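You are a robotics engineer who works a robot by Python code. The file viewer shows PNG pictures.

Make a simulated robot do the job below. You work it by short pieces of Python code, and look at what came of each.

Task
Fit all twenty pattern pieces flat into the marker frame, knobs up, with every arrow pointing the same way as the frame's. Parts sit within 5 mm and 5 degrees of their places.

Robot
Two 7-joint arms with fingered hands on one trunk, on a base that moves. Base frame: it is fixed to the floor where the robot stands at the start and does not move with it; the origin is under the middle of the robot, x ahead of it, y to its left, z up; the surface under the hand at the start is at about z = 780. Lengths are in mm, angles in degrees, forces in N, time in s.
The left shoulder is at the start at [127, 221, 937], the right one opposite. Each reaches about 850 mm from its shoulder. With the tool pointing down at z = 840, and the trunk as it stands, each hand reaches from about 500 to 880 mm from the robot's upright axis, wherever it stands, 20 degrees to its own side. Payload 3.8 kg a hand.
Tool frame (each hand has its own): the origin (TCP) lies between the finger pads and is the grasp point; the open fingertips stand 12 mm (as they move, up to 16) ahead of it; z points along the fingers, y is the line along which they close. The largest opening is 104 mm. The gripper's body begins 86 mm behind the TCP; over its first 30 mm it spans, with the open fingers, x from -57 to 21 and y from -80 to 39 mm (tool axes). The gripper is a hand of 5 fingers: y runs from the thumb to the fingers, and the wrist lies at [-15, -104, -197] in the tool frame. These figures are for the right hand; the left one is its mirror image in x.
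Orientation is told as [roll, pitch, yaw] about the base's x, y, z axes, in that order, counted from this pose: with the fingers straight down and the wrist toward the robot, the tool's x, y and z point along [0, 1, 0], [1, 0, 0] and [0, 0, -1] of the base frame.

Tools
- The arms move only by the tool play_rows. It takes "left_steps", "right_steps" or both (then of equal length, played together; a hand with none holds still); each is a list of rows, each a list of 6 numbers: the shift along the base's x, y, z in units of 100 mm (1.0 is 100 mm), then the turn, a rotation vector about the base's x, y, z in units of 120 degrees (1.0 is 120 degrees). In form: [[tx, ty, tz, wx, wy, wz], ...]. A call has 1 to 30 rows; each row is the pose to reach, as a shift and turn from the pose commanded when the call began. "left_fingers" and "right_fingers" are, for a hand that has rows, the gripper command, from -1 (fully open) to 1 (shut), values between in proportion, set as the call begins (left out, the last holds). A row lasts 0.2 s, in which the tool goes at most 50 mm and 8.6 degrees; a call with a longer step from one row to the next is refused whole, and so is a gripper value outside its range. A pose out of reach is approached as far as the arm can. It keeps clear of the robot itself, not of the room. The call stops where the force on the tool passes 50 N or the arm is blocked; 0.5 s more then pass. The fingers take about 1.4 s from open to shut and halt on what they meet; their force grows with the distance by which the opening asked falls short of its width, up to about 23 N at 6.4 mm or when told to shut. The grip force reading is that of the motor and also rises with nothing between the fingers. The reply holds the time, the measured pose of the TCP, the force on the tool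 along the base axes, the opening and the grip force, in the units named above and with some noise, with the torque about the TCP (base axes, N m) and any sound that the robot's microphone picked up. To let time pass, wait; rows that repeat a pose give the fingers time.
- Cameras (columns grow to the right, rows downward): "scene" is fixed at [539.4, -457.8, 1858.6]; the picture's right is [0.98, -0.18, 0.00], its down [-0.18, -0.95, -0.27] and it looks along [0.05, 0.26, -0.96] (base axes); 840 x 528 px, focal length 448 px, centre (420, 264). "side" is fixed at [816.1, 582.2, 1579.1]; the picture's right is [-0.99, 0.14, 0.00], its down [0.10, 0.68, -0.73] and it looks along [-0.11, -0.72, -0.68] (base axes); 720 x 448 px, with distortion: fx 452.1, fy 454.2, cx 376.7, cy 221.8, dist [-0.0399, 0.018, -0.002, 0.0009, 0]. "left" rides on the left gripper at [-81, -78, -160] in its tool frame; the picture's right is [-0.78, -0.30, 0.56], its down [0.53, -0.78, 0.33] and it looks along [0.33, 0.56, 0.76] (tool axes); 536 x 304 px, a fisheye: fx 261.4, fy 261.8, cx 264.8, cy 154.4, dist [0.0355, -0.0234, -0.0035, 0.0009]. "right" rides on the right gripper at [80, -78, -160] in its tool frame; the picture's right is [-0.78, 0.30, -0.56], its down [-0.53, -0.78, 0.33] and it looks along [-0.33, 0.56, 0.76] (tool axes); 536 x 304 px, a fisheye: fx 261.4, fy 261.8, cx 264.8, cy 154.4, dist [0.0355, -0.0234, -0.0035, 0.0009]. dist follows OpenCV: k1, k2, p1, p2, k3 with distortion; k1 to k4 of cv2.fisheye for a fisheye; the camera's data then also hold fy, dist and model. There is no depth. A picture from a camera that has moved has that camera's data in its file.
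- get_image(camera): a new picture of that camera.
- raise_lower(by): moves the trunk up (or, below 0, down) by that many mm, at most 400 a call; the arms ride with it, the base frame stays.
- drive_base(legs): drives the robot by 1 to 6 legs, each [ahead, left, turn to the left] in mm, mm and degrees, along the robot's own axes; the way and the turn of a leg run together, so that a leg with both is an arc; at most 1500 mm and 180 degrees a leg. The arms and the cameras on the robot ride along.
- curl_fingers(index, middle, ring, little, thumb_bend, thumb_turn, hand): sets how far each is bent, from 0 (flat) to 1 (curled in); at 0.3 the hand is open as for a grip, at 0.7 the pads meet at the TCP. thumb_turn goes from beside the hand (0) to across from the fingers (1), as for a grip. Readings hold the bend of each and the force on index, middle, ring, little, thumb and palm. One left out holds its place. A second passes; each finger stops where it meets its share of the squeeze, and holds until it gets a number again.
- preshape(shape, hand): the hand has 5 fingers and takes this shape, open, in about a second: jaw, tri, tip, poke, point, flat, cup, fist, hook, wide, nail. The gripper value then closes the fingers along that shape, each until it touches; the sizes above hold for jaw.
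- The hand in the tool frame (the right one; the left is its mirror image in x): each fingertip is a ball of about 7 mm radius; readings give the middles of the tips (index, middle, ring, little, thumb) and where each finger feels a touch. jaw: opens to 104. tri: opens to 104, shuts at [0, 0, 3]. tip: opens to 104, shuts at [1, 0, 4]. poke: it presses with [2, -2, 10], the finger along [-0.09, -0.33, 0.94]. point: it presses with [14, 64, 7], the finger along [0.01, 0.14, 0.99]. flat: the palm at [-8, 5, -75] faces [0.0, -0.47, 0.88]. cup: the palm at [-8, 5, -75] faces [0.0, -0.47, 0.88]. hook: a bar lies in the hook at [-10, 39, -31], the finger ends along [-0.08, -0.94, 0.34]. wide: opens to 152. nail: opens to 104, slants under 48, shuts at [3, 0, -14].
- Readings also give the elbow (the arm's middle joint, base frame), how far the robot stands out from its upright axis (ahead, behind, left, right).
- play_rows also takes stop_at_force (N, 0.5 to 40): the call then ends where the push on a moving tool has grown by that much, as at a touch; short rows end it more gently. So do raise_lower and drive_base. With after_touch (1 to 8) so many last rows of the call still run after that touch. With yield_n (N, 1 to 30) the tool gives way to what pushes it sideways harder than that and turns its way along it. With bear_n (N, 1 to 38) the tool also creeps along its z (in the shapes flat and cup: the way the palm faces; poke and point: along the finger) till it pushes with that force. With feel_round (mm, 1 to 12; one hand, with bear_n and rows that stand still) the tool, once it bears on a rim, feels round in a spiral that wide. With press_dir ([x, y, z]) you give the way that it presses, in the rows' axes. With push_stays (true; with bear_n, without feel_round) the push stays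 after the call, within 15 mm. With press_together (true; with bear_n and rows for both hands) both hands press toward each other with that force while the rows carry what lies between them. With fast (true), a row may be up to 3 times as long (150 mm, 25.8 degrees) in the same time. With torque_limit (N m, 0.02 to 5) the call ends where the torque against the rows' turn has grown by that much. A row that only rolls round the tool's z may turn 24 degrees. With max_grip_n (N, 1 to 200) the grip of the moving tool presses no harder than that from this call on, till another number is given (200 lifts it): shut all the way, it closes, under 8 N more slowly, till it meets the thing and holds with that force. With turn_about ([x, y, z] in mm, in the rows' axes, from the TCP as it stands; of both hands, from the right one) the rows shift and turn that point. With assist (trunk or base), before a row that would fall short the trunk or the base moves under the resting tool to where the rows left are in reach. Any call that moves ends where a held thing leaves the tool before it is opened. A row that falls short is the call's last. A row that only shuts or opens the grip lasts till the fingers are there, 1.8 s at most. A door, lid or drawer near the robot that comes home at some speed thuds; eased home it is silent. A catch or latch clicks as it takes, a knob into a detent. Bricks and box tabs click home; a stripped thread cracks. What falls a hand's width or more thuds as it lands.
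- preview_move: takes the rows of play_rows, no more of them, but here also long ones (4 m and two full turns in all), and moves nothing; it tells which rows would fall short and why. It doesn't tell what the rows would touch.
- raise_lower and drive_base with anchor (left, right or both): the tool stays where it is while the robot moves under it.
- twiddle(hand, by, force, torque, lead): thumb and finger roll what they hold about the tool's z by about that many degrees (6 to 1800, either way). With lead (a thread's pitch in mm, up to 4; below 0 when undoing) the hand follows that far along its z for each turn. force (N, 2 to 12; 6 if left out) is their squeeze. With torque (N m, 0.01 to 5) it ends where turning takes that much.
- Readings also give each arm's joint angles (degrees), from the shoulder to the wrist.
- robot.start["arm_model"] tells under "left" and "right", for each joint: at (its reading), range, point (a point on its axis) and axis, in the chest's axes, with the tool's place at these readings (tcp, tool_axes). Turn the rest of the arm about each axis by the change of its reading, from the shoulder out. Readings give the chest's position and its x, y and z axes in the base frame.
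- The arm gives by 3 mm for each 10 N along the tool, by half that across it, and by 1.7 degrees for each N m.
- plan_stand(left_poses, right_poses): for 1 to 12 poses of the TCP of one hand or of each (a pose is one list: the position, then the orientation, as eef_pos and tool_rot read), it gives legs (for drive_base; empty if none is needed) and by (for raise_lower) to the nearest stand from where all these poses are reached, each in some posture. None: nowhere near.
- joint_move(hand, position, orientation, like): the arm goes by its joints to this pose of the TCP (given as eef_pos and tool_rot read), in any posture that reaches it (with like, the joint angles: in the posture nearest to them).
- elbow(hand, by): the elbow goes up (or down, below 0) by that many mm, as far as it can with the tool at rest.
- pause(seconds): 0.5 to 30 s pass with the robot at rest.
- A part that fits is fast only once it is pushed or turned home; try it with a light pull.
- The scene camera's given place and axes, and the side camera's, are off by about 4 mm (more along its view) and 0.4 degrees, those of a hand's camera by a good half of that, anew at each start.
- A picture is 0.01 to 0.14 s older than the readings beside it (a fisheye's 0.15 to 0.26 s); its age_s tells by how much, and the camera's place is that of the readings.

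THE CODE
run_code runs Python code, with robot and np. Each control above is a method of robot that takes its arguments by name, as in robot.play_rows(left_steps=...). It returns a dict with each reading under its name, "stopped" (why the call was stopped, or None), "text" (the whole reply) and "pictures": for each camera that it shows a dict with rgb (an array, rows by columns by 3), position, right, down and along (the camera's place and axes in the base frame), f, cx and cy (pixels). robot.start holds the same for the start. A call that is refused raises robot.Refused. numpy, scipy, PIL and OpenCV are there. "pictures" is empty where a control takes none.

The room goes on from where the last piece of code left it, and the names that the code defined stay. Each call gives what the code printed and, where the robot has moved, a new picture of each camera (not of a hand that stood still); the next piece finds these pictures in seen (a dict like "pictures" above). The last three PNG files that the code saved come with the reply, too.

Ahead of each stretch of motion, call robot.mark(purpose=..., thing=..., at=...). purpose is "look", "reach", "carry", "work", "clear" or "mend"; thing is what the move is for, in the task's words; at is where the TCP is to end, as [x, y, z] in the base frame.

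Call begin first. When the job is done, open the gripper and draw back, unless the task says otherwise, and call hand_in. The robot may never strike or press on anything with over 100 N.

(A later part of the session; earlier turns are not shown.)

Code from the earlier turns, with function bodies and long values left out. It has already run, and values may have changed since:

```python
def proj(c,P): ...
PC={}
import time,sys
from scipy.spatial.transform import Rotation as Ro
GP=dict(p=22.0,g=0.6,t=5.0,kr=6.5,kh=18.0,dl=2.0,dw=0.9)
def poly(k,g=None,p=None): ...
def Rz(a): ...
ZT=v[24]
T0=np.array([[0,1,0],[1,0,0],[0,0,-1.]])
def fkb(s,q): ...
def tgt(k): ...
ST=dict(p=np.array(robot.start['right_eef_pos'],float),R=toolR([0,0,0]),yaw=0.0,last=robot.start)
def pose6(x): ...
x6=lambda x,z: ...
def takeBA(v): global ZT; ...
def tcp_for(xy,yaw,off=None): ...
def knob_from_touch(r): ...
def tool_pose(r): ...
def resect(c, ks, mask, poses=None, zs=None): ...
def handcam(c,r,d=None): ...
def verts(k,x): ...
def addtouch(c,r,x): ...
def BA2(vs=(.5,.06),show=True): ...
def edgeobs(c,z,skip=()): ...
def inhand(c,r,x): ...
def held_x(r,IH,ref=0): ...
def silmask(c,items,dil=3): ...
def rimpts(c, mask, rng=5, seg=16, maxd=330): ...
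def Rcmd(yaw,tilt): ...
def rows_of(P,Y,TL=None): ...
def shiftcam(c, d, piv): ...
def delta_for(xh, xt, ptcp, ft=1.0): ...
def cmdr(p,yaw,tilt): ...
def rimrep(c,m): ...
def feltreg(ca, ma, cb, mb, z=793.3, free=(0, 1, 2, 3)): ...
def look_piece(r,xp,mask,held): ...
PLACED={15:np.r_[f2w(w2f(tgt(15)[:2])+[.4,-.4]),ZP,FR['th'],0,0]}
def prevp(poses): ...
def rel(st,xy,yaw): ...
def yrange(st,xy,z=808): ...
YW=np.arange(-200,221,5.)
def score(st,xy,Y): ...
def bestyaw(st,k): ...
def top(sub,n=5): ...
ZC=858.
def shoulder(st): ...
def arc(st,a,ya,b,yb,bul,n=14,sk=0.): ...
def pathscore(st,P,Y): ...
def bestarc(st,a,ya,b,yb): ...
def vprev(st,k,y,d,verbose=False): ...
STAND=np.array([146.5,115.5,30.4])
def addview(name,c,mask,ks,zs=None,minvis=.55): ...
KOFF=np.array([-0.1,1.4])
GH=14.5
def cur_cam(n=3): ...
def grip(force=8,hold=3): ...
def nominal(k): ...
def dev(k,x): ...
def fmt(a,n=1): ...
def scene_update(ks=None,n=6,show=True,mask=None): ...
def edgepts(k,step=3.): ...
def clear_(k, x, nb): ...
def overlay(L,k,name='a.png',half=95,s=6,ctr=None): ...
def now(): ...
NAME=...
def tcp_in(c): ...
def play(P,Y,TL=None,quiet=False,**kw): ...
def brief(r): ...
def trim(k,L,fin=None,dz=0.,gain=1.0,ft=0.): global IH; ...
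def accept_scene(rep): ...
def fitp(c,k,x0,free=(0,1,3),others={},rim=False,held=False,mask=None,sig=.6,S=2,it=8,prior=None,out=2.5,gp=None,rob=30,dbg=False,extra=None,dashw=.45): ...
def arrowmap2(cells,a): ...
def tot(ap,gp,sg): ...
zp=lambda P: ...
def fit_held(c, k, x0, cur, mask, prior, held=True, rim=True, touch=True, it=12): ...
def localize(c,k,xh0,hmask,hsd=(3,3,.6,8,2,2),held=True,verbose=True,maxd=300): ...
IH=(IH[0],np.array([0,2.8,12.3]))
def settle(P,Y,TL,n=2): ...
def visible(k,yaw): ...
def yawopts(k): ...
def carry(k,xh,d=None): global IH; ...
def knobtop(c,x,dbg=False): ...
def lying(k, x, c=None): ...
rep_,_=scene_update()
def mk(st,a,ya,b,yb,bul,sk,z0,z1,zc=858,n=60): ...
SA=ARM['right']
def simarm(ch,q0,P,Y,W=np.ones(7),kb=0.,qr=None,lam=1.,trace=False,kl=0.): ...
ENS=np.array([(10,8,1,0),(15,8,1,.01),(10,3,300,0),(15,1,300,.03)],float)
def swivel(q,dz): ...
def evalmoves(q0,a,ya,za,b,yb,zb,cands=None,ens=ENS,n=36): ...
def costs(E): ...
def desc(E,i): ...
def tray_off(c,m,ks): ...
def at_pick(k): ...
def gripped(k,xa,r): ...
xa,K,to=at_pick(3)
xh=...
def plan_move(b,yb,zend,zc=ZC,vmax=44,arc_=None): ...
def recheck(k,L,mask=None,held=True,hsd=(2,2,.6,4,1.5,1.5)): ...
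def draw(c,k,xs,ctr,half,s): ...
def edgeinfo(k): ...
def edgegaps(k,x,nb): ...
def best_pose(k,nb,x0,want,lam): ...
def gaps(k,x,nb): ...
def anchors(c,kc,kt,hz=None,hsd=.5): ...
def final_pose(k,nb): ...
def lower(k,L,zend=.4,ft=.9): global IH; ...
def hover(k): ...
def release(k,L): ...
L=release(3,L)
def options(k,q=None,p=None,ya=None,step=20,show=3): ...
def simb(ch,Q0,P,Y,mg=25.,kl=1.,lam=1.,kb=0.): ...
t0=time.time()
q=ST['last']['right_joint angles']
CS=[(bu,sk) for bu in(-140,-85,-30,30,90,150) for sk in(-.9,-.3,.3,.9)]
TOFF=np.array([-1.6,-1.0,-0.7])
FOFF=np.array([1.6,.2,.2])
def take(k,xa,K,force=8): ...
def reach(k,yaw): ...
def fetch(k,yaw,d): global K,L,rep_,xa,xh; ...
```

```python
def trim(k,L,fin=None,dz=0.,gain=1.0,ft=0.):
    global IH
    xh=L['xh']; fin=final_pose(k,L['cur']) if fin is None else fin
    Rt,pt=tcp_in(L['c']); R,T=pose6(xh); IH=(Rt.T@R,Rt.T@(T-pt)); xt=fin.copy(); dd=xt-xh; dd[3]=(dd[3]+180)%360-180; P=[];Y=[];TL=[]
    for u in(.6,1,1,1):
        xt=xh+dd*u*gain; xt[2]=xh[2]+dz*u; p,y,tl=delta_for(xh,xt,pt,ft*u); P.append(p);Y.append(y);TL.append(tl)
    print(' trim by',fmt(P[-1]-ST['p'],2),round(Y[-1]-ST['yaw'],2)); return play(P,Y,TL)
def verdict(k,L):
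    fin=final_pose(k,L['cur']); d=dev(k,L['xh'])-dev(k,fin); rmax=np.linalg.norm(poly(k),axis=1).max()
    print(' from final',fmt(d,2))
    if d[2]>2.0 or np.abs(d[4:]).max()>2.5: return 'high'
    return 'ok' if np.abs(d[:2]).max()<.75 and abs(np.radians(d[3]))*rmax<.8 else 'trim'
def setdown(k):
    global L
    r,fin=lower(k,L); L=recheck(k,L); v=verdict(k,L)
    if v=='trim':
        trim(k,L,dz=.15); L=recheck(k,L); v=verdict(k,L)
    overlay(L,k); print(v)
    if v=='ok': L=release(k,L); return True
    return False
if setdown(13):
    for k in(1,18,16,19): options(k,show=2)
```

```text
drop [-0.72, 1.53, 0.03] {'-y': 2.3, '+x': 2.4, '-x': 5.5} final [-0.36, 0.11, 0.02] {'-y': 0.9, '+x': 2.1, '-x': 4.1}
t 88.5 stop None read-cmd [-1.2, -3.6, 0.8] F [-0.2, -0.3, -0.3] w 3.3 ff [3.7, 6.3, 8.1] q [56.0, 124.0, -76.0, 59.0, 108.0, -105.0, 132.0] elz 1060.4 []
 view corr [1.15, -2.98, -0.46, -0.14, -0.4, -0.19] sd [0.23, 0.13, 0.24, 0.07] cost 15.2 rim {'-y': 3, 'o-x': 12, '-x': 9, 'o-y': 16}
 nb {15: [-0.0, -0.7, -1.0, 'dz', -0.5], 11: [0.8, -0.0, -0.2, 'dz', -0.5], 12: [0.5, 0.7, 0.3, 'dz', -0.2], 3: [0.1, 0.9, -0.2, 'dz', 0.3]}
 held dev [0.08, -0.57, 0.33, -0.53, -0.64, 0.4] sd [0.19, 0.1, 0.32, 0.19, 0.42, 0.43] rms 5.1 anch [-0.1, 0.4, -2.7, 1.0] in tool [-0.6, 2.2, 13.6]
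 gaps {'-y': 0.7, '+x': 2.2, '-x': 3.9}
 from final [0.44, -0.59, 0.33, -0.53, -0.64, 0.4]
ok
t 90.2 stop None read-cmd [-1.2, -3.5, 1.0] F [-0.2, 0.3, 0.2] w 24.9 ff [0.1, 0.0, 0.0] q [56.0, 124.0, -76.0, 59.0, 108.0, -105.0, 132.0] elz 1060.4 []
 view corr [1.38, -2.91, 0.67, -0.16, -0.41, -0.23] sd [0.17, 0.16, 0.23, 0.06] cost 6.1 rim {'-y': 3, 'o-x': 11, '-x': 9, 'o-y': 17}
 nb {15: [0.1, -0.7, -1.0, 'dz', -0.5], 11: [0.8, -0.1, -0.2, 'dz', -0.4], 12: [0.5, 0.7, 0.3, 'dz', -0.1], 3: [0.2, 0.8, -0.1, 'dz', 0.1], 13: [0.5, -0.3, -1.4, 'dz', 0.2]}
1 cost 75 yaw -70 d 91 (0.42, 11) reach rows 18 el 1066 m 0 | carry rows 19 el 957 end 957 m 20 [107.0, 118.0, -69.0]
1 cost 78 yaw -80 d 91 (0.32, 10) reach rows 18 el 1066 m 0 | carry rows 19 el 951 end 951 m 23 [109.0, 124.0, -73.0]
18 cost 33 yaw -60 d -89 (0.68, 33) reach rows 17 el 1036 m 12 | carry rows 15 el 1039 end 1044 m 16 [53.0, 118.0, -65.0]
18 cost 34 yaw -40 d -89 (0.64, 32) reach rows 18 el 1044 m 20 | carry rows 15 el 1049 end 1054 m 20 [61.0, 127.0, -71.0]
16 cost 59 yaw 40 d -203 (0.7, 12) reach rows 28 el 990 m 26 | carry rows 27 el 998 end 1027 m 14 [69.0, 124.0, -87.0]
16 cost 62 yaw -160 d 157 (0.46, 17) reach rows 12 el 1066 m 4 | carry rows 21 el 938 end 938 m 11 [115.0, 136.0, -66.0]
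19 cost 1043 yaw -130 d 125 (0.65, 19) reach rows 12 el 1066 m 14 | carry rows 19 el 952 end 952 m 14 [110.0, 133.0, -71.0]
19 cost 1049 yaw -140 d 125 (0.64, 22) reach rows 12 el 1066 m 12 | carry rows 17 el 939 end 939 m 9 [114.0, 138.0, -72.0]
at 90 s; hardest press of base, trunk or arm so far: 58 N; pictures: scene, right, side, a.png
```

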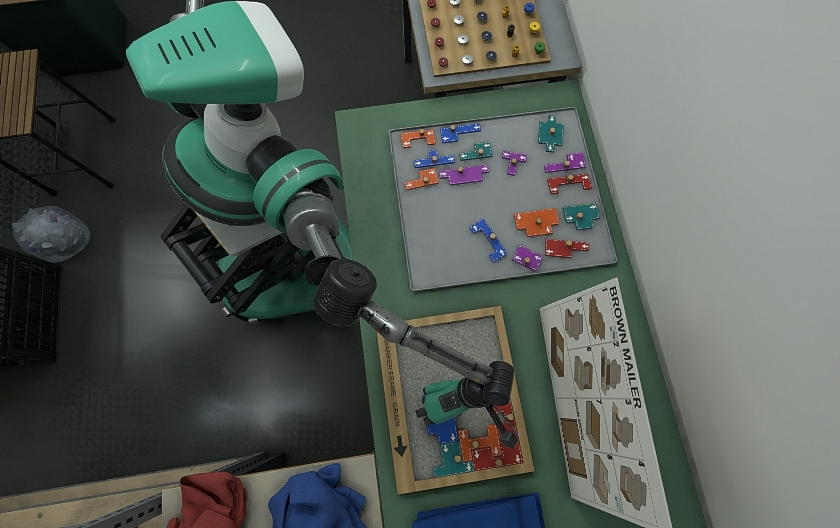

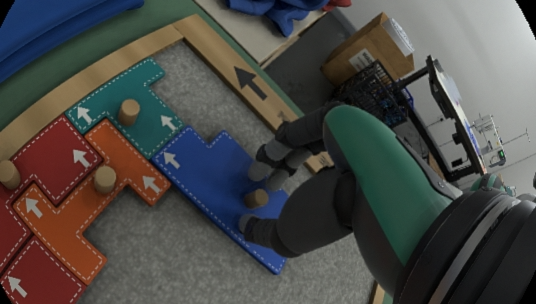

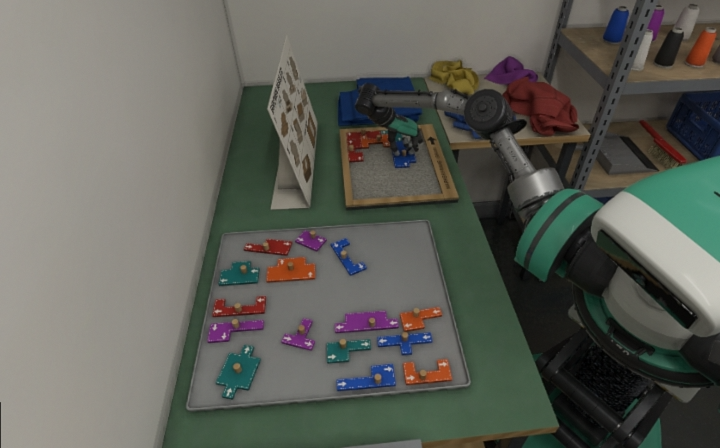

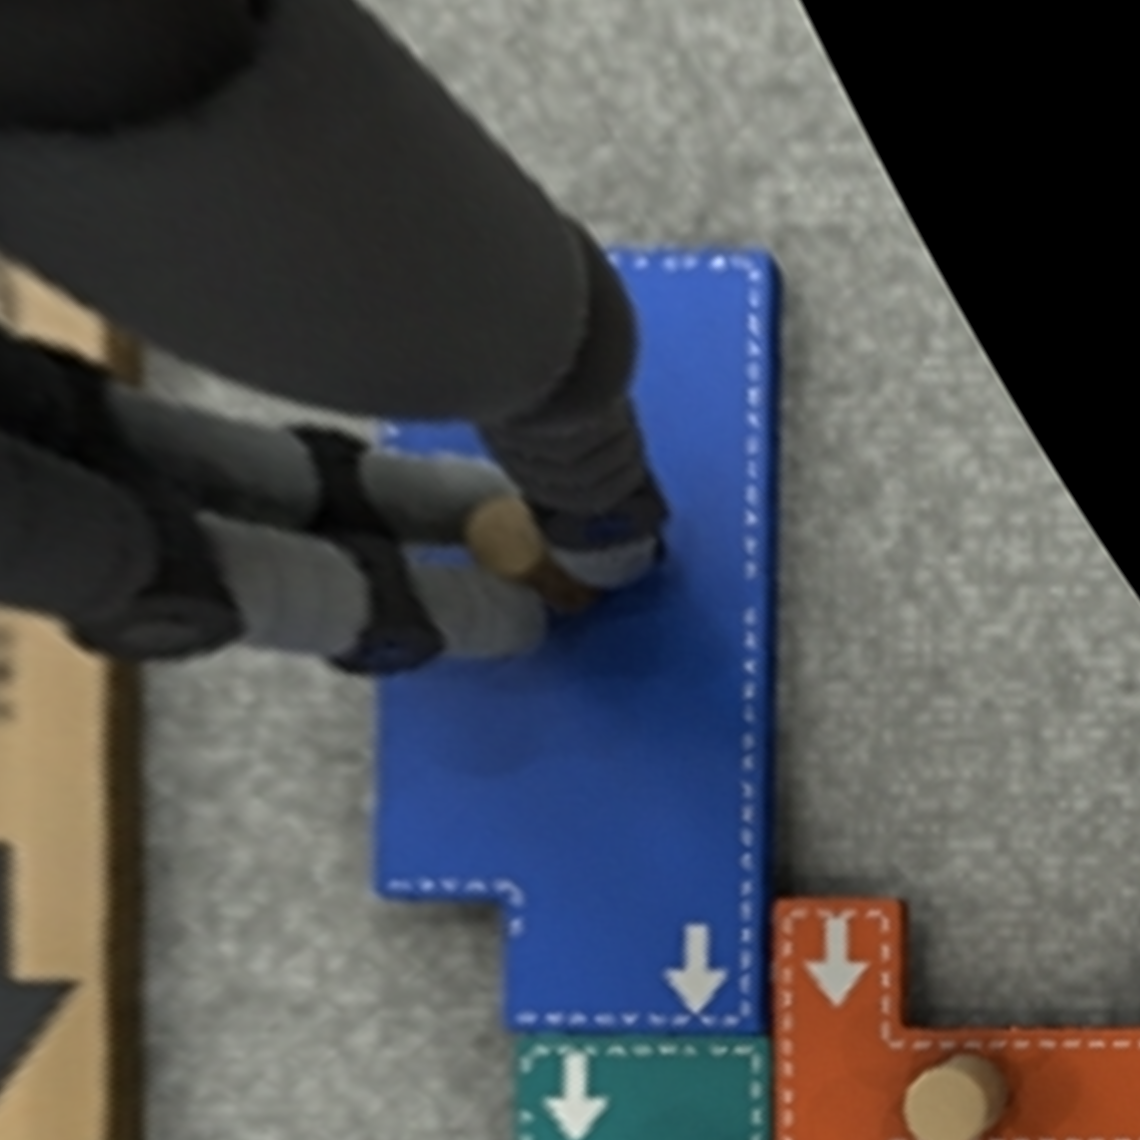

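```python
def final_pose(k,nb):
    x=best_pose(k,nb,nominal(k),.6,.4); x[:2]+=(Rz(ST['yaw'])@T0)[:2,:2]@[-.1,.35]
    return x
TOFF=np.array([-1.0,-0.6,-0.6]); FOFF=np.array([2.0,-.8,.2])
fetch(18,-50.,-89)
```

```text
plan 17 arc (-60, 0) rows 17 elbow min 1043 end 1043 err 0.2 margins 8/16 sign 43 dq 6 div 3 q [-24.0, 131.0, 19.0, 54.0, 97.0, -66.0, 76.0]
 rows 21 ok
t 95.0 stop None read-cmd [-0.4, -2.0, -0.3] F [-0.3, 0.0, -0.2] w 24.9 ff [0.0, 0.0, 0.0] q [-23.0, 131.0, 18.0, 55.0, 97.0, -66.0, 76.0] elz 1045.8 []
 tray {14: [0.1, -0.2, 0.2, 0.1]} 
 piece [0.41, -0.14, 0.15, 0.25] knob in tool [-1.03, 1.59, 14.95]
scene: {15: [-0.1, -0.1, -0.0, 9], 11: [0.5, -0.1, -0.2, 8], 12: [0.2, 0.5, 0.1, 9], 3: [-0.2, 0.4, -0.4, 9], 13: [0.4, -0.4, -1.4, 7]}
 off by [-0.6, -0.7, -0.5]
 gripped, moved by [1.63, -1.03, 0.52, -1.74, -0.09, 0.31] in tool [-0.4, 3.4, 14.4] anch [0.2, 1.6, -1.2, 2.4] ff [3.3, 4.1, 5.9] F [0.0, -0.07, 0.12] t 96.8
 plan 15 arc (-60, 0) rows 15 elbow min 1047 end 1054 err 0.1 margins 14/20 sign 18 dq 6 div 4 q [57.0, 124.0, -69.0, 61.0, 95.0, -92.0, 110.0]
 rows 19 ok
t 101.1 stop None read-cmd [-0.1, -1.2, 0.5] F [-0.6, -0.7, -0.3] w 4.1 ff [3.7, 4.2, 5.7] q [56.0, 125.0, -69.0, 61.0, 96.0, -92.0, 110.0] elz 1063.1 []
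 view corr [1.12, 0.24, 0.32, -0.18, -0.01, -0.06] sd [0.14, 0.16, 0.29, 0.07] cost 3.3 rim {'-y': 2, 'o+x': 14, 'o-y': 19}
 nb {15: [0.1, -0.0, -0.1, 'dz', -0.1], 11: [0.7, -0.0, -0.2, 'dz', 0.4], 12: [0.5, 0.7, 0.0, 'dz', -0.4], 3: [0.1, 0.7, -0.4, 'dz', 0.2]}
 held dev [1.42, 1.82, 14.95, 0.84, 2.83, -1.02] sd [0.26, 0.12, 0.43, 0.33, 0.59, 0.59] rms 4.9 anch [-0.9, 1.0, -3.6, 0.8] in tool [-0.8, 2.8, 13.8]
 raw [1.3, 1.7, 14.65, 0.61, 3.19, -0.82]
at 101 s; hardest press of base, trunk or arm so far: 58 N; pictures: scene, right, side, a.png
```

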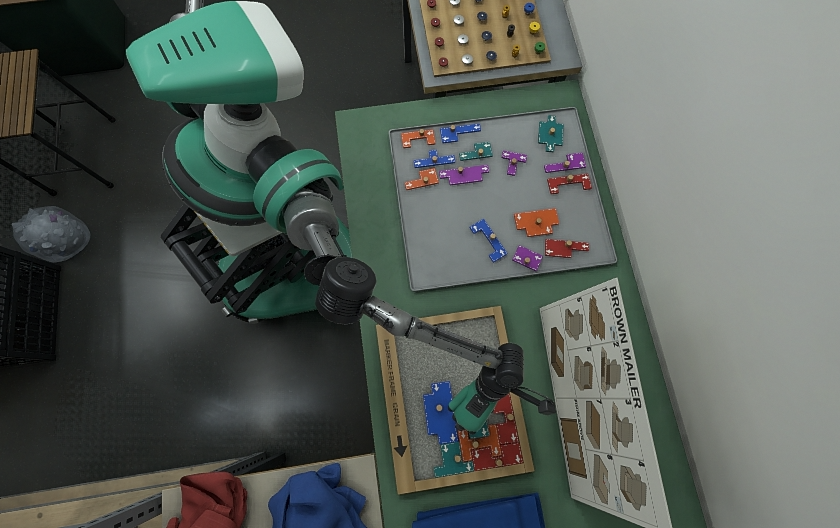

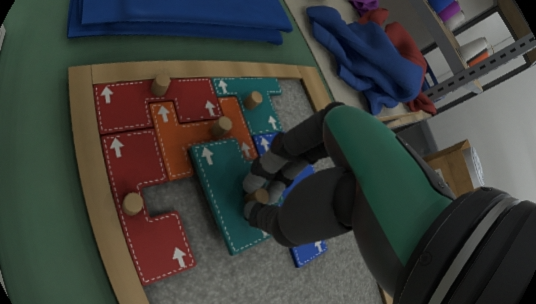

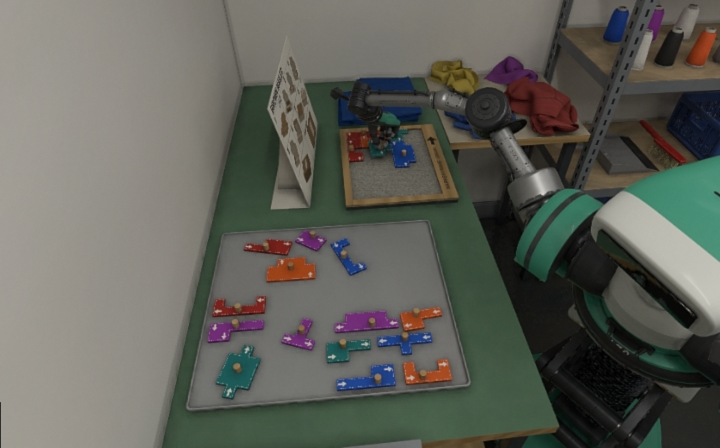

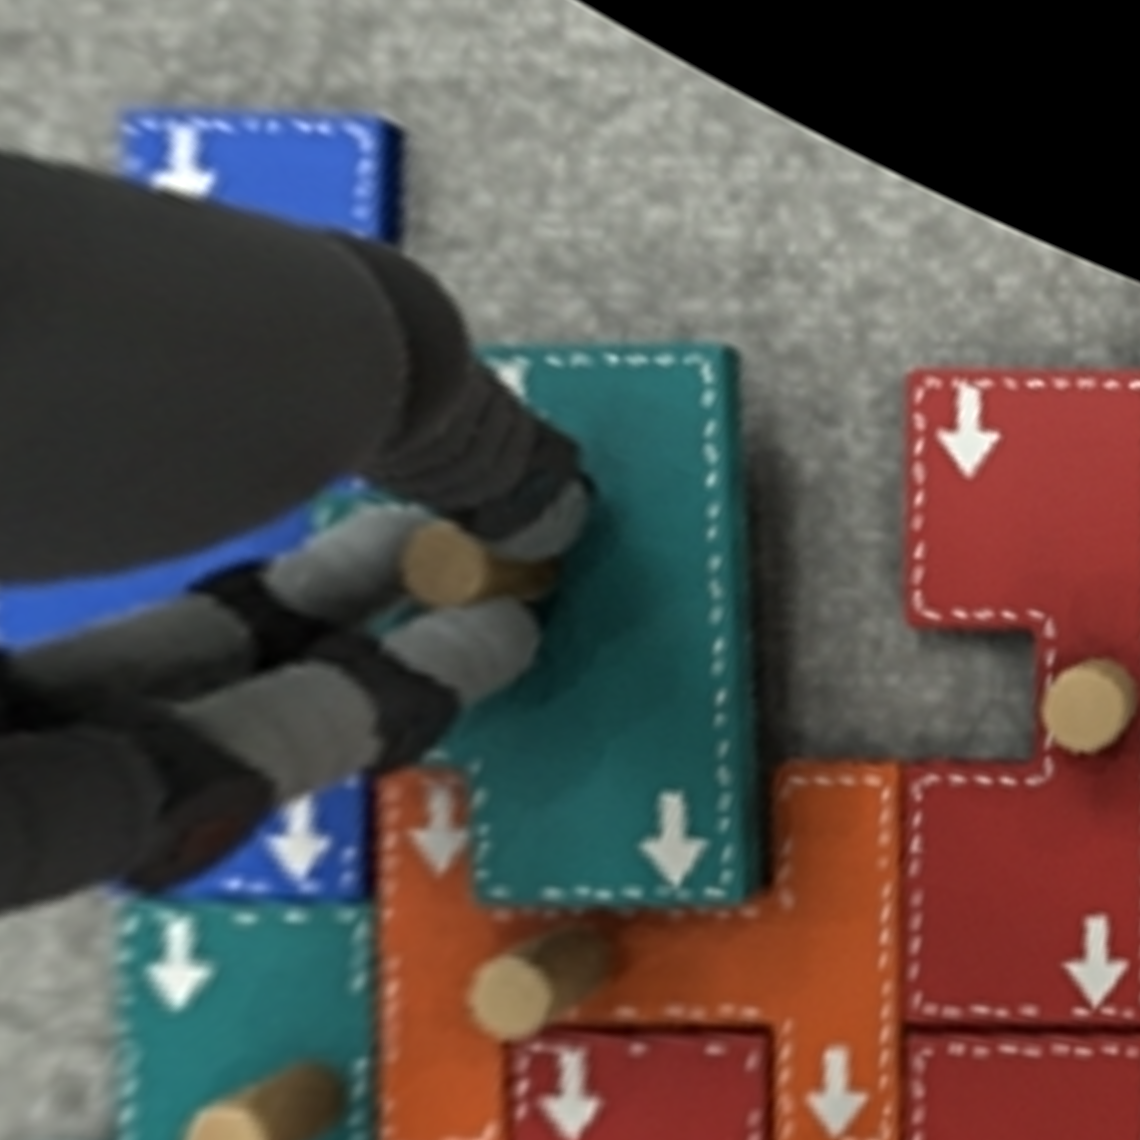

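```python
def anchors(c,kc,kt,hz=None,hsd=.5):
    Rt,pt=tcp_in(c)
    def f(x):
        R,T=pose6(x); o=Rt.T@(T-pt); a=Rt.T@R[:,2]; K=o+a*((3.5-o[2])/a[2]); r=[]
        if kc is not None: r+=list((K[:2]-kc-[0,.6])/1.0)
        if kt is not None: r+=list((proj(c,T+R@[0,0,GP['kh']])-kt[0]-[-.4,.4])/.8)
        return np.array(r+[0.])
    return f
if setdown(18):
    for k in(1,7,16,19): options(k,show=2)
```

```text
drop [0.4, 1.57, 0.03] {'-y': 2.4, '+x': 1.5, '+y': 4.6, '-x': 1.4} final [-0.32, -0.17, 0.0] {'-y': 0.6, '+x': 2.2, '+y': 3.9, '-x': 0.7}
t 103.3 stop None read-cmd [-1.8, -2.3, -0.2] F [-0.1, 0.0, -0.4] w 4.1 ff [3.8, 4.0, 5.7] q [55.0, 124.0, -71.0, 64.0, 95.0, -90.0, 114.0] elz 1063.4 []
 view corr [1.32, -0.14, 0.98, 0.09, -0.03, -0.02] sd [0.14, 0.17, 0.25, 0.07] cost 6.7 rim {'-y': 2, 'o+x': 13, '-x': 2, 'o-y': 19}
 nb {15: [0.2, 0.1, -0.1, 'dz', -0.2], 11: [0.8, -0.0, -0.2, 'dz', -0.1], 12: [0.4, 0.1, 0.3, 'dz', -0.2], 3: [0.0, 0.9, -0.4, 'dz', 0.2]}
 held dev [-0.1, -0.51, 0.99, -0.16, 1.29, 0.13] sd [0.25, 0.14, 0.41, 0.35, 0.65, 0.56] rms 4.6 anch [-0.3, 0.0, -1.3, -0.1] in tool [-0.8, 2.8, 13.9]
 gaps {'-y': 0.6, '+x': 1.9, '+y': 4.2, '-x': 0.8}
 from final [0.23, -0.34, 0.99, -0.16, 1.29, 0.13]
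ok
t 105.0 stop None read-cmd [-2.1, -2.3, 0.1] F [-0.7, 0.7, -0.3] w 24.5 ff [0.1, 0.1, 0.1] q [55.0, 124.0, -71.0, 64.0, 95.0, -90.0, 114.0] elz 1063.4 []
 view corr [0.55, 0.23, 0.77, 0.1, -0.02, -0.0] sd [0.13, 0.21, 0.3, 0.06] cost 4.2 rim {'-y': 3, 'o+x': 13, '-x': 1, 'o-y': 20}
 nb {15: [0.3, 0.1, -0.1, 'dz', -0.2], 11: [0.8, -0.0, -0.2, 'dz', -0.1], 12: [0.4, 0.1, 0.4, 'dz', -0.2], 3: [0.0, 0.9, -0.3, 'dz', 0.1], 18: [-0.5, -0.4, 0.1, 'dz', 0.1]}
1 cost 75 yaw -70 d 91 (0.42, 20) reach rows 19 el 1060 m 1 | carry rows 19 el 957 end 957 m 20 [107.0, 118.0, -69.0]
1 cost 79 yaw -80 d 91 (0.32, 19) reach rows 19 el 1060 m 0 | carry rows 19 el 951 end 951 m 23 [109.0, 124.0, -73.0]
7 cost 68 yaw -100 d 111 (0.58, 18) reach rows 17 el 1051 m 3 | carry rows 17 el 926 end 926 m 12 [117.0, 135.0, -74.0]
7 cost 1064 yaw -80 d 111 (0.61, 22) reach rows 17 el 1060 m 7 | carry rows 19 el 907 end 924 m 15 [123.0, 124.0, -68.0]
16 cost 56 yaw 40 d -203 (0.7, 12) reach rows 24 el 972 m 27 | carry rows 27 el 985 end 1026 m 13 [71.0, 124.0, -86.0]
16 cost 62 yaw -160 d 157 (0.46, 18) reach rows 12 el 1060 m 4 | carry rows 21 el 938 end 938 m 11 [115.0, 136.0, -66.0]
19 cost 1043 yaw -130 d 125 (0.65, 28) reach rows 12 el 1060 m 14 | carry rows 19 el 952 end 952 m 14 [110.0, 133.0, -71.0]
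19 cost 1049 yaw -140 d 125 (0.64, 31) reach rows 12 el 1060 m 12 | carry rows 17 el 939 end 939 m 9 [114.0, 138.0, -72.0]
at 105 s; hardest press of base, trunk or arm so far: 58 N; pictures: scene, right, side, a.png
```

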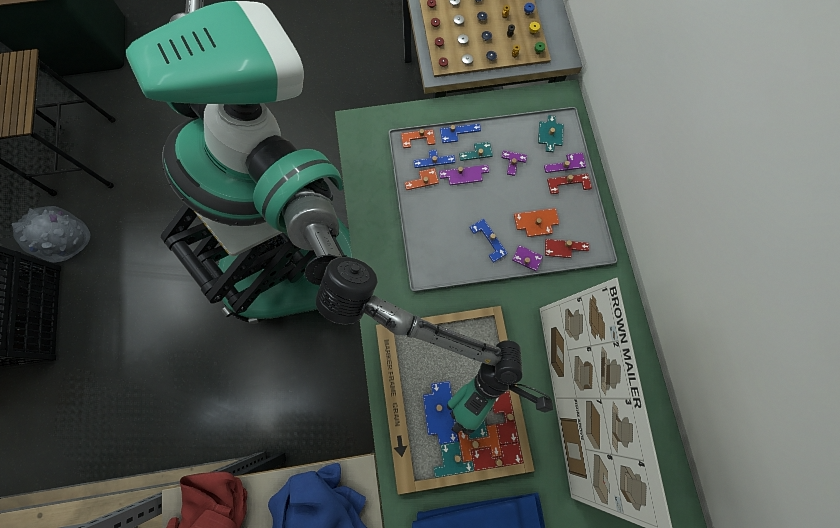

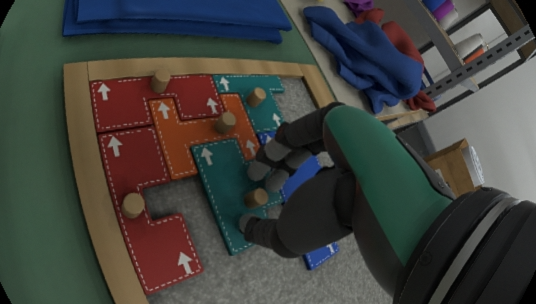

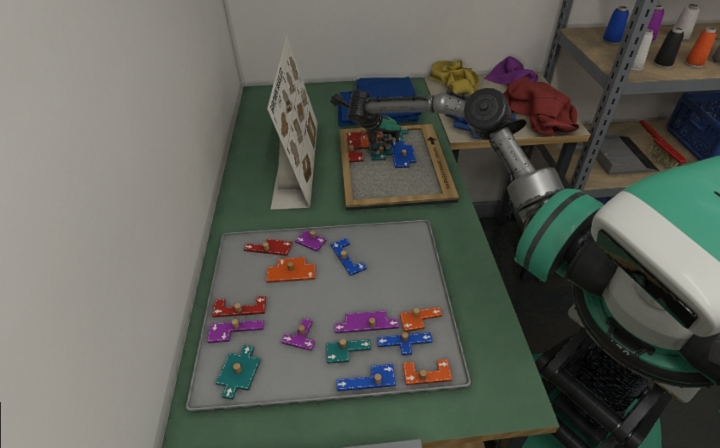

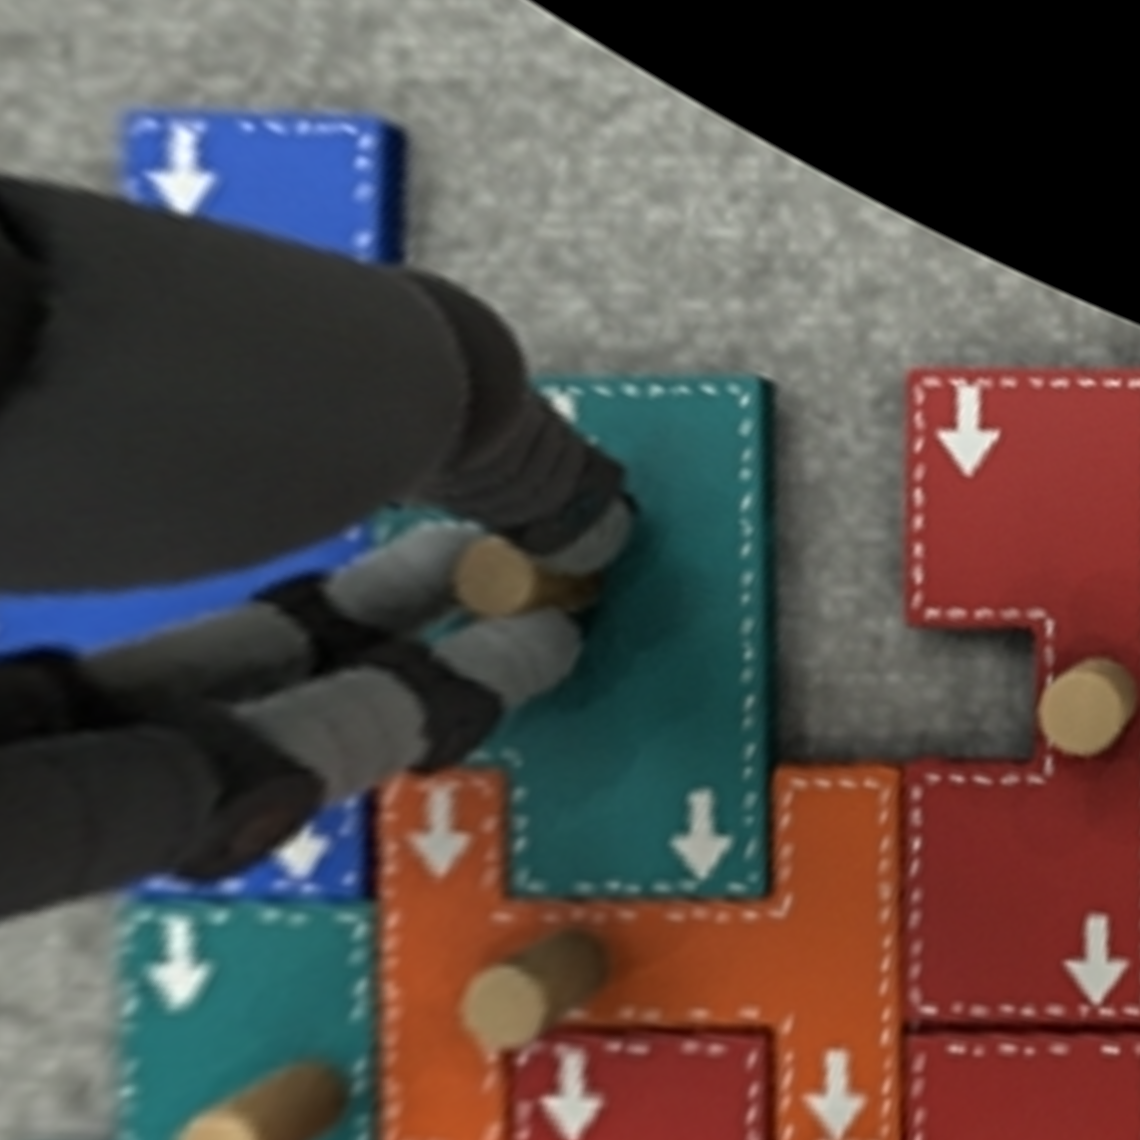

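```python
def costs(E):
    c=E['T']*1.0+np.maximum(0,1000-E['el'])*.06+np.maximum(0,1020-E['ele'])*.06+np.maximum(0,12-E['me'])*1.0+np.maximum(0,6-E['mp'])*.8+np.maximum(0,E['dq']-10)*.5+np.maximum(0,E['div']-10)*.1+np.maximum(0,20-E['sign'])*.15
    return c+1e3*((E['el']<915)|(E['err']>2.5)|(E['sign']<0))
for o in options(1,step=10,show=5): pass
fetch(1,-65.,91)
```

```text
1 cost 75 yaw -70 d 91 (0.42, 20) reach rows 19 el 1060 m 1 | carry rows 19 el 957 end 957 m 20 [107.0, 118.0, -69.0]
1 cost 79 yaw -80 d 91 (0.32, 19) reach rows 19 el 1060 m 0 | carry rows 19 el 951 end 951 m 23 [109.0, 124.0, -73.0]
1 cost 1085 yaw -50 d 91 (0.49, 24) reach rows 19 el 1060 m 5 | carry rows 19 el 803 end 935 m 4 [-42.0, 76.0, 137.0]
1 cost 1104 yaw -60 d 91 (0.45, 23) reach rows 19 el 1060 m 2 | carry rows 18 el 921 end 979 m -6 [104.0, 99.0, -5.0]
 plan 35 arc (0, 0.6) rows 19 elbow min 1060 end 1097 err 0.1 margins 0/0 sign 80 dq 9 div 4 q [-23.0, 145.0, 55.0, 115.0, 106.0, -106.0, 159.0]
 rows 22 ok
t 110.0 stop None read-cmd [-0.5, -2.6, -1.2] F [-0.1, 0.4, 0.3] w 24.6 ff [0.0, 0.0, 0.0] q [-17.0, 147.0, 50.0, 115.0, 110.0, -102.0, 158.0] elz 1115.5 []
 tray {2: [1.0, 0.9, 1.5, 0.3], 6: [1.3, 1.1, 1.2, 0.0], 10: [1.4, 1.8, 1.6, 0.4]} 
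 piece [1.06, 0.53, 1.56, 0.63] knob in tool [-0.08, 1.49, 13.54]
scene: {15: [-0.1, -0.1, -0.0, 9], 11: [0.5, -0.1, -0.2, 8], 12: [0.2, -0.1, 0.3, 10], 3: [-0.2, 0.3, -0.4, 9], 13: [0.4, -0.4, -1.5, 7], 18: [-0.7, -1.0, 0.2, 8]}
 off by [0.1, -0.1, 1.0]
 gripped, moved by [0.56, -0.75, 0.31, 0.22, -0.18, -0.13] in tool [0.1, 2.4, 13.2] anch [0.0, 0.4] ff [4.1, 4.3, 7.7] F [0.0, -0.02, 0.01] t 112.0
 plan 35 arc (90, -0.9) rows 19 elbow min 959 end 959 err 2.0 margins 0/16 sign 46 dq 21 div 4 q [106.0, 116.0, -67.0, 34.0, 115.0, -91.0, -73.0]
 rows 22 ok
t 116.9 stop None read-cmd [-0.6, -2.0, -0.5] F [-0.4, 0.0, 0.1] w 2.3 ff [5.3, 4.0, 6.9] q [105.0, 116.0, -67.0, 33.0, 117.0, -91.0, -73.0] elz 964.4 []
 view corr [-1.61, -0.75, -0.93, -0.36, 0.06, 0.04] sd [0.16, 0.15, 0.16, 0.05] cost 5.2 rim {'+y': 14, 'o+x': 13, 'o+y': 15, '+x': 12}
 nb {15: [0.1, -0.0, -0.2, 'dz', 0.6], 12: [0.2, 0.0, 0.3, 'dz', 1.6], 13: [0.6, -0.3, -1.4, 'dz', -0.8], 18: [-0.5, -0.8, 0.2, 'dz', -0.4]}
 held dev [-0.86, 0.34, 13.33, 0.46, 0.0, 0.16] sd [0.37, 0.18, 0.57, 0.47, 0.75, 1.02] rms 6.3 anch [-0.6, 0.4, -0.9, 0.4] in tool [0.0, 3.2, 13.0]
 raw [-0.74, 0.25, 13.02, 0.36, -0.14, -0.21]
at 117 s; hardest press of base, trunk or arm so far: 58 N; pictures: scene, right, side, a.png
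```

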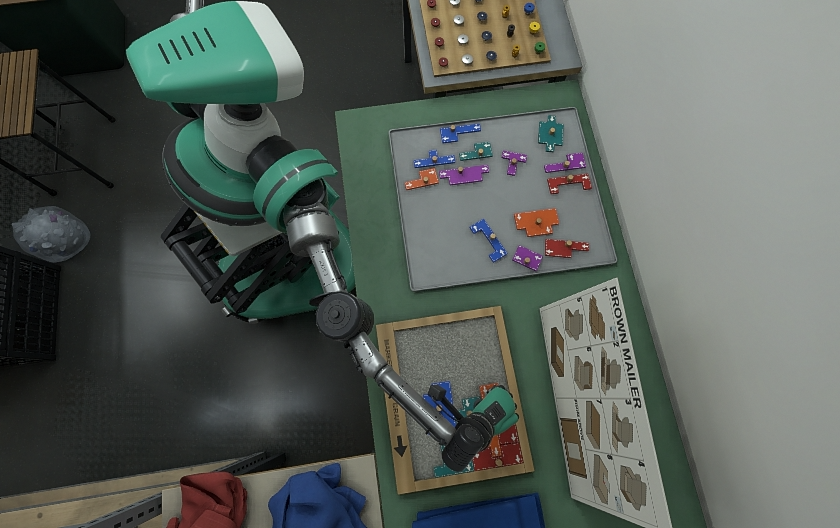

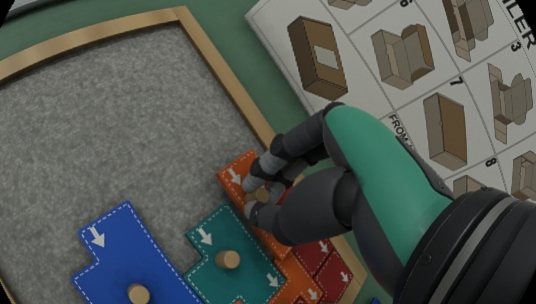

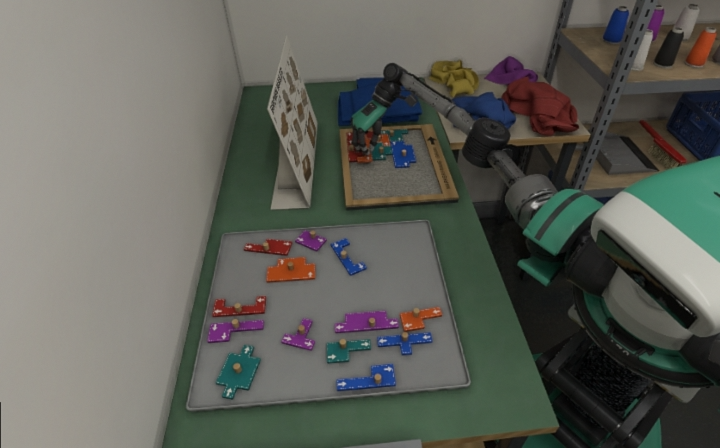

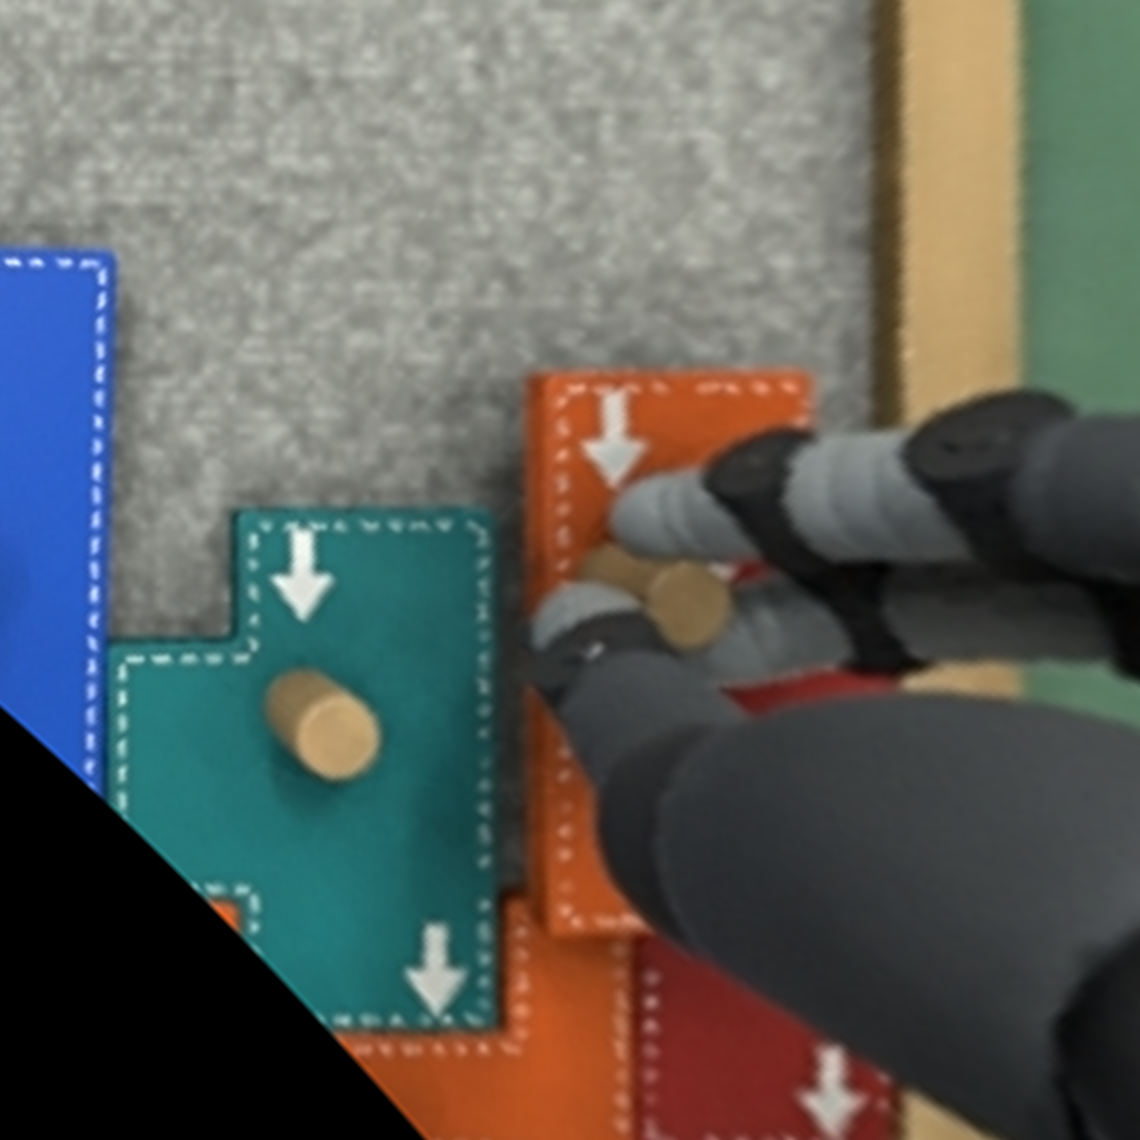

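```python
SOFF=np.array([.25,.2])
def accept_scene(rep):
    for j,o in rep.items():
        x=o['x'].copy(); x[:2]+=SOFF; d=x-PLACED[j]; PLACED[j]=PLACED[j]+d*(.5 if np.abs(d[[0,1,3]]).max()<.8 else .9)
if setdown(1):
    for k in(7,10,16,19): options(k,show=2)
```

```text
drop [0.07, 0.9, -0.36] {'-y': 1.4, '+x': 1.6, '+y': 1.5, '-x': 1.6} final [0.36, 0.07, 0.0] {'-y': 0.7, '+x': 1.0, '+y': 2.1, '-x': 2.2}
t 119.3 stop None read-cmd [-1.5, -3.0, -0.3] F [0.5, -1.0, 0.7] w 2.3 ff [5.3, 4.2, 7.0] q [107.0, 116.0, -70.0, 34.0, 117.0, -90.0, -73.0] elz 961.3 []
 view corr [-1.42, -0.65, -0.08, 0.03, -0.02, 0.25] sd [0.16, 0.16, 0.16, 0.06] cost 6.7 rim {'+y': 13, 'o+x': 12, 'o+y': 10, '+x': 12}
 nb {15: [0.0, 0.1, -0.1, 'dz', 0.1], 12: [0.2, -0.1, 0.5, 'dz', 1.9], 13: [0.5, -0.3, -1.4, 'dz', -0.8], 18: [-0.5, -0.8, 0.2, 'dz', -0.3]}
 held dev [0.62, 0.12, 1.12, 0.51, -0.12, -0.48] sd [0.33, 0.18, 0.51, 0.43, 0.73, 1.06] rms 6.2 anch [0.2, -0.4] in tool [-0.1, 3.3, 13.1]
 gaps {'-y': 0.8, '+x': 0.2, '+y': 1.8, '-x': 2.6}
 from final [0.26, 0.05, 1.12, 0.51, -0.12, -0.48]
ok
t 121.0 stop None read-cmd [-1.5, -3.1, -0.4] F [0.6, 0.0, 0.7] w 26.0 ff [0.1, 0.0, 0.0] q [107.0, 116.0, -70.0, 34.0, 117.0, -90.0, -73.0] elz 961.3 []
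 view corr [-2.27, -1.41, -0.06, -0.04, -0.03, 0.29] sd [0.16, 0.21, 0.18, 0.06] cost 5.0 rim {'+y': 13, 'o+x': 12, 'o+y': 9, '+x': 12}
 nb {15: [0.1, 0.0, -0.1, 'dz', -0.5], 12: [0.0, -0.1, 0.4, 'dz', 0.8], 13: [0.5, -0.3, -1.5, 'dz', -0.7], 18: [-0.5, -0.9, 0.2, 'dz', -0.4]}
7 cost 79 yaw -100 d 111 (0.58, 18) reach rows 20 el 959 m 3 | carry rows 19 el 923 end 923 m 12 [118.0, 135.0, -73.0]
7 cost 1096 yaw -40 d 111 (0.63, 28) reach rows 17 el 921 m 8 | carry rows 17 el 860 end 970 m 0 [102.0, 113.0, -65.0]
10 cost 42 yaw 80 d -89 (0.6, 5) reach rows 15 el 949 m 30 | carry rows 14 el 949 end 975 m 13 [105.0, 134.0, -76.0]
10 cost 44 yaw 100 d -89 (0.76, 4) reach rows 15 el 944 m 37 | carry rows 14 el 944 end 966 m 18 [107.0, 129.0, -75.0]
16 cost 45 yaw 40 d -203 (0.7, 12) reach rows 11 el 959 m 28 | carry rows 27 el 970 end 1022 m 12 [79.0, 124.0, -83.0]
16 cost 47 yaw 60 d -203 (0.78, 15) reach rows 11 el 959 m 33 | carry rows 27 el 962 end 1010 m 13 [81.0, 134.0, -84.0]
19 cost 1066 yaw -130 d 125 (0.65, 28) reach rows 21 el 959 m 11 | carry rows 19 el 952 end 952 m 15 [110.0, 132.0, -71.0]
19 cost 1074 yaw -140 d 125 (0.64, 31) reach rows 22 el 959 m 9 | carry rows 17 el 939 end 939 m 9 [114.0, 138.0, -71.0]
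at 121 s; hardest press of base, trunk or arm so far: 58 N; pictures: scene, right, side, a.png
```

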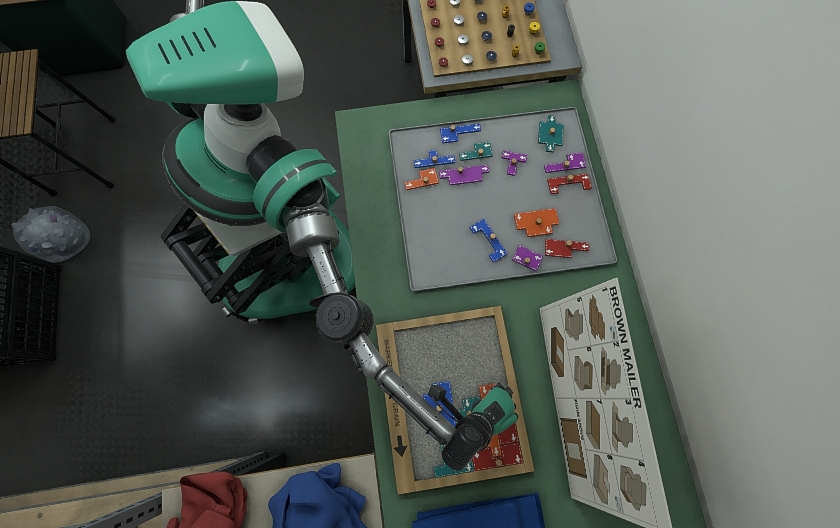

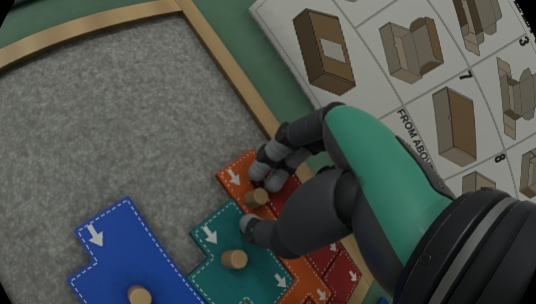

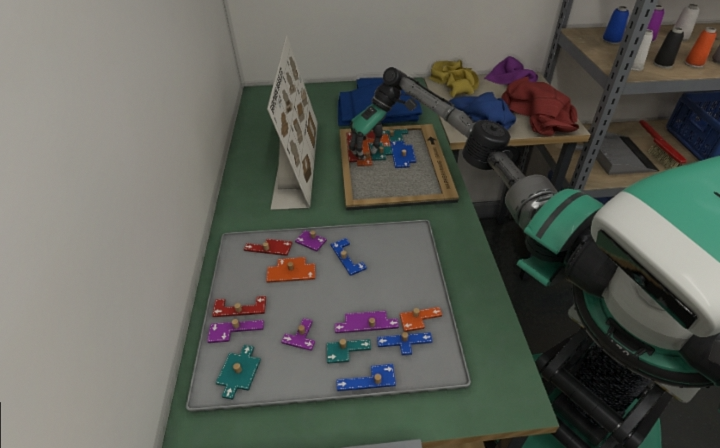

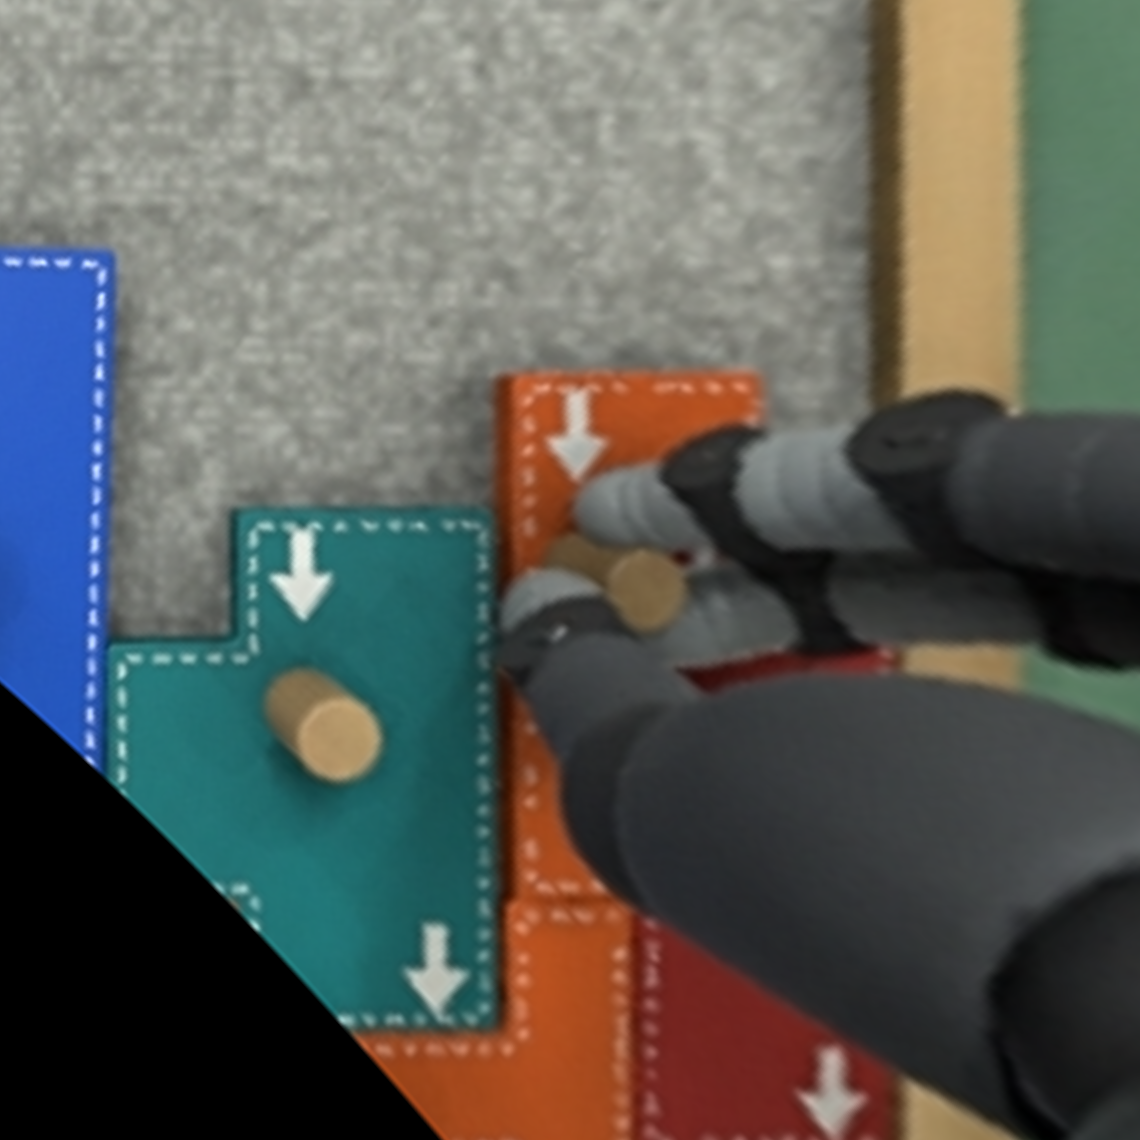

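```python
FOFF=np.array([1.0,-1.0,.1]); TOFF=np.array([-1.0,-0.7,-0.5])
fetch(10,95.,-89)
```

```text
plan 23 arc (0, 0) rows 15 elbow min 945 end 945 err 0.7 margins 10/36 sign 85 dq 10 div 3 q [107.0, 93.0, -72.0, 108.0, 122.0, -76.0, -51.0]
 rows 19 ok
t 125.3 stop None read-cmd [-0.8, -0.8, -0.5] F [-1.3, 0.4, -0.1] w 25.9 ff [0.0, 0.1, 0.0] q [101.0, 93.0, -66.0, 108.0, 122.0, -76.0, -50.0] elz 943.9 []
 tray {5: [0.2, 2.7, 0.7, 0.3], 9: [0.6, 2.7, 0.6, 0.3]} 
 piece [0.3, 3.11, 0.65, 0.38] knob in tool [0.39, 3.86, 14.35]
scene: {15: [-0.1, -0.1, -0.0, 9], 11: [0.5, -0.1, -0.2, 8], 12: [0.2, -0.1, 0.3, 10], 3: [-0.2, 0.0, -0.3, 9], 13: [0.4, -0.4, -1.5, 7], 18: [-0.7, -1.0, 0.2, 8], 1: [-0.6, -0.7, 0.7, 9]}
 off by [-0.7, 2.4, 0.2]
 gripped, moved by [0.48, 1.24, 0.25, -2.62, -0.46, -0.29] in tool [-0.7, 2.6, 14.3] anch [-1.0, 0.5] ff [4.1, 3.6, 6.4] F [0.23, -0.03, 0.36] t 127.4
 plan 19 arc (0, 0) rows 13 elbow min 946 end 976 err 0.0 margins 14/15 sign 51 dq 3 div 2 q [104.0, 131.0, -75.0, 77.0, 115.0, -67.0, -34.0]
 rows 17 ok
t 131.4 stop None read-cmd [-2.5, -3.0, -0.9] F [0.1, -0.8, -1.3] w 4.7 ff [3.9, 4.4, 6.1] q [107.0, 131.0, -75.0, 76.0, 112.0, -69.0, -34.0] elz 964.7 []
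 view corr [-2.51, -1.53, -1.32, 0.0, -0.1, 0.13] sd [0.21, 0.12, 0.26, 0.08] cost 3.2 rim {'+y': 14, 'o+x': 8, 'o+y': 13, '+x': 2}
 nb {3: [-0.1, 0.4, -0.4, 'dz', -0.8], 1: [-0.4, -0.3, 0.8, 'dz', 0.2]}
 held dev [-2.5, -0.8, 13.14, 0.49, 0.46, -0.15] sd [0.23, 0.16, 0.43, 0.21, 0.37, 0.61] rms 5.6 anch [0.5, 0.8, 0.0, 0.1] in tool [-0.7, 2.8, 13.8]
 raw [-2.83, -0.88, 13.32, 0.46, 0.62, -0.23]
at 131 s; hardest press of base, trunk or arm so far: 58 N; pictures: scene, right, side, a.png
```

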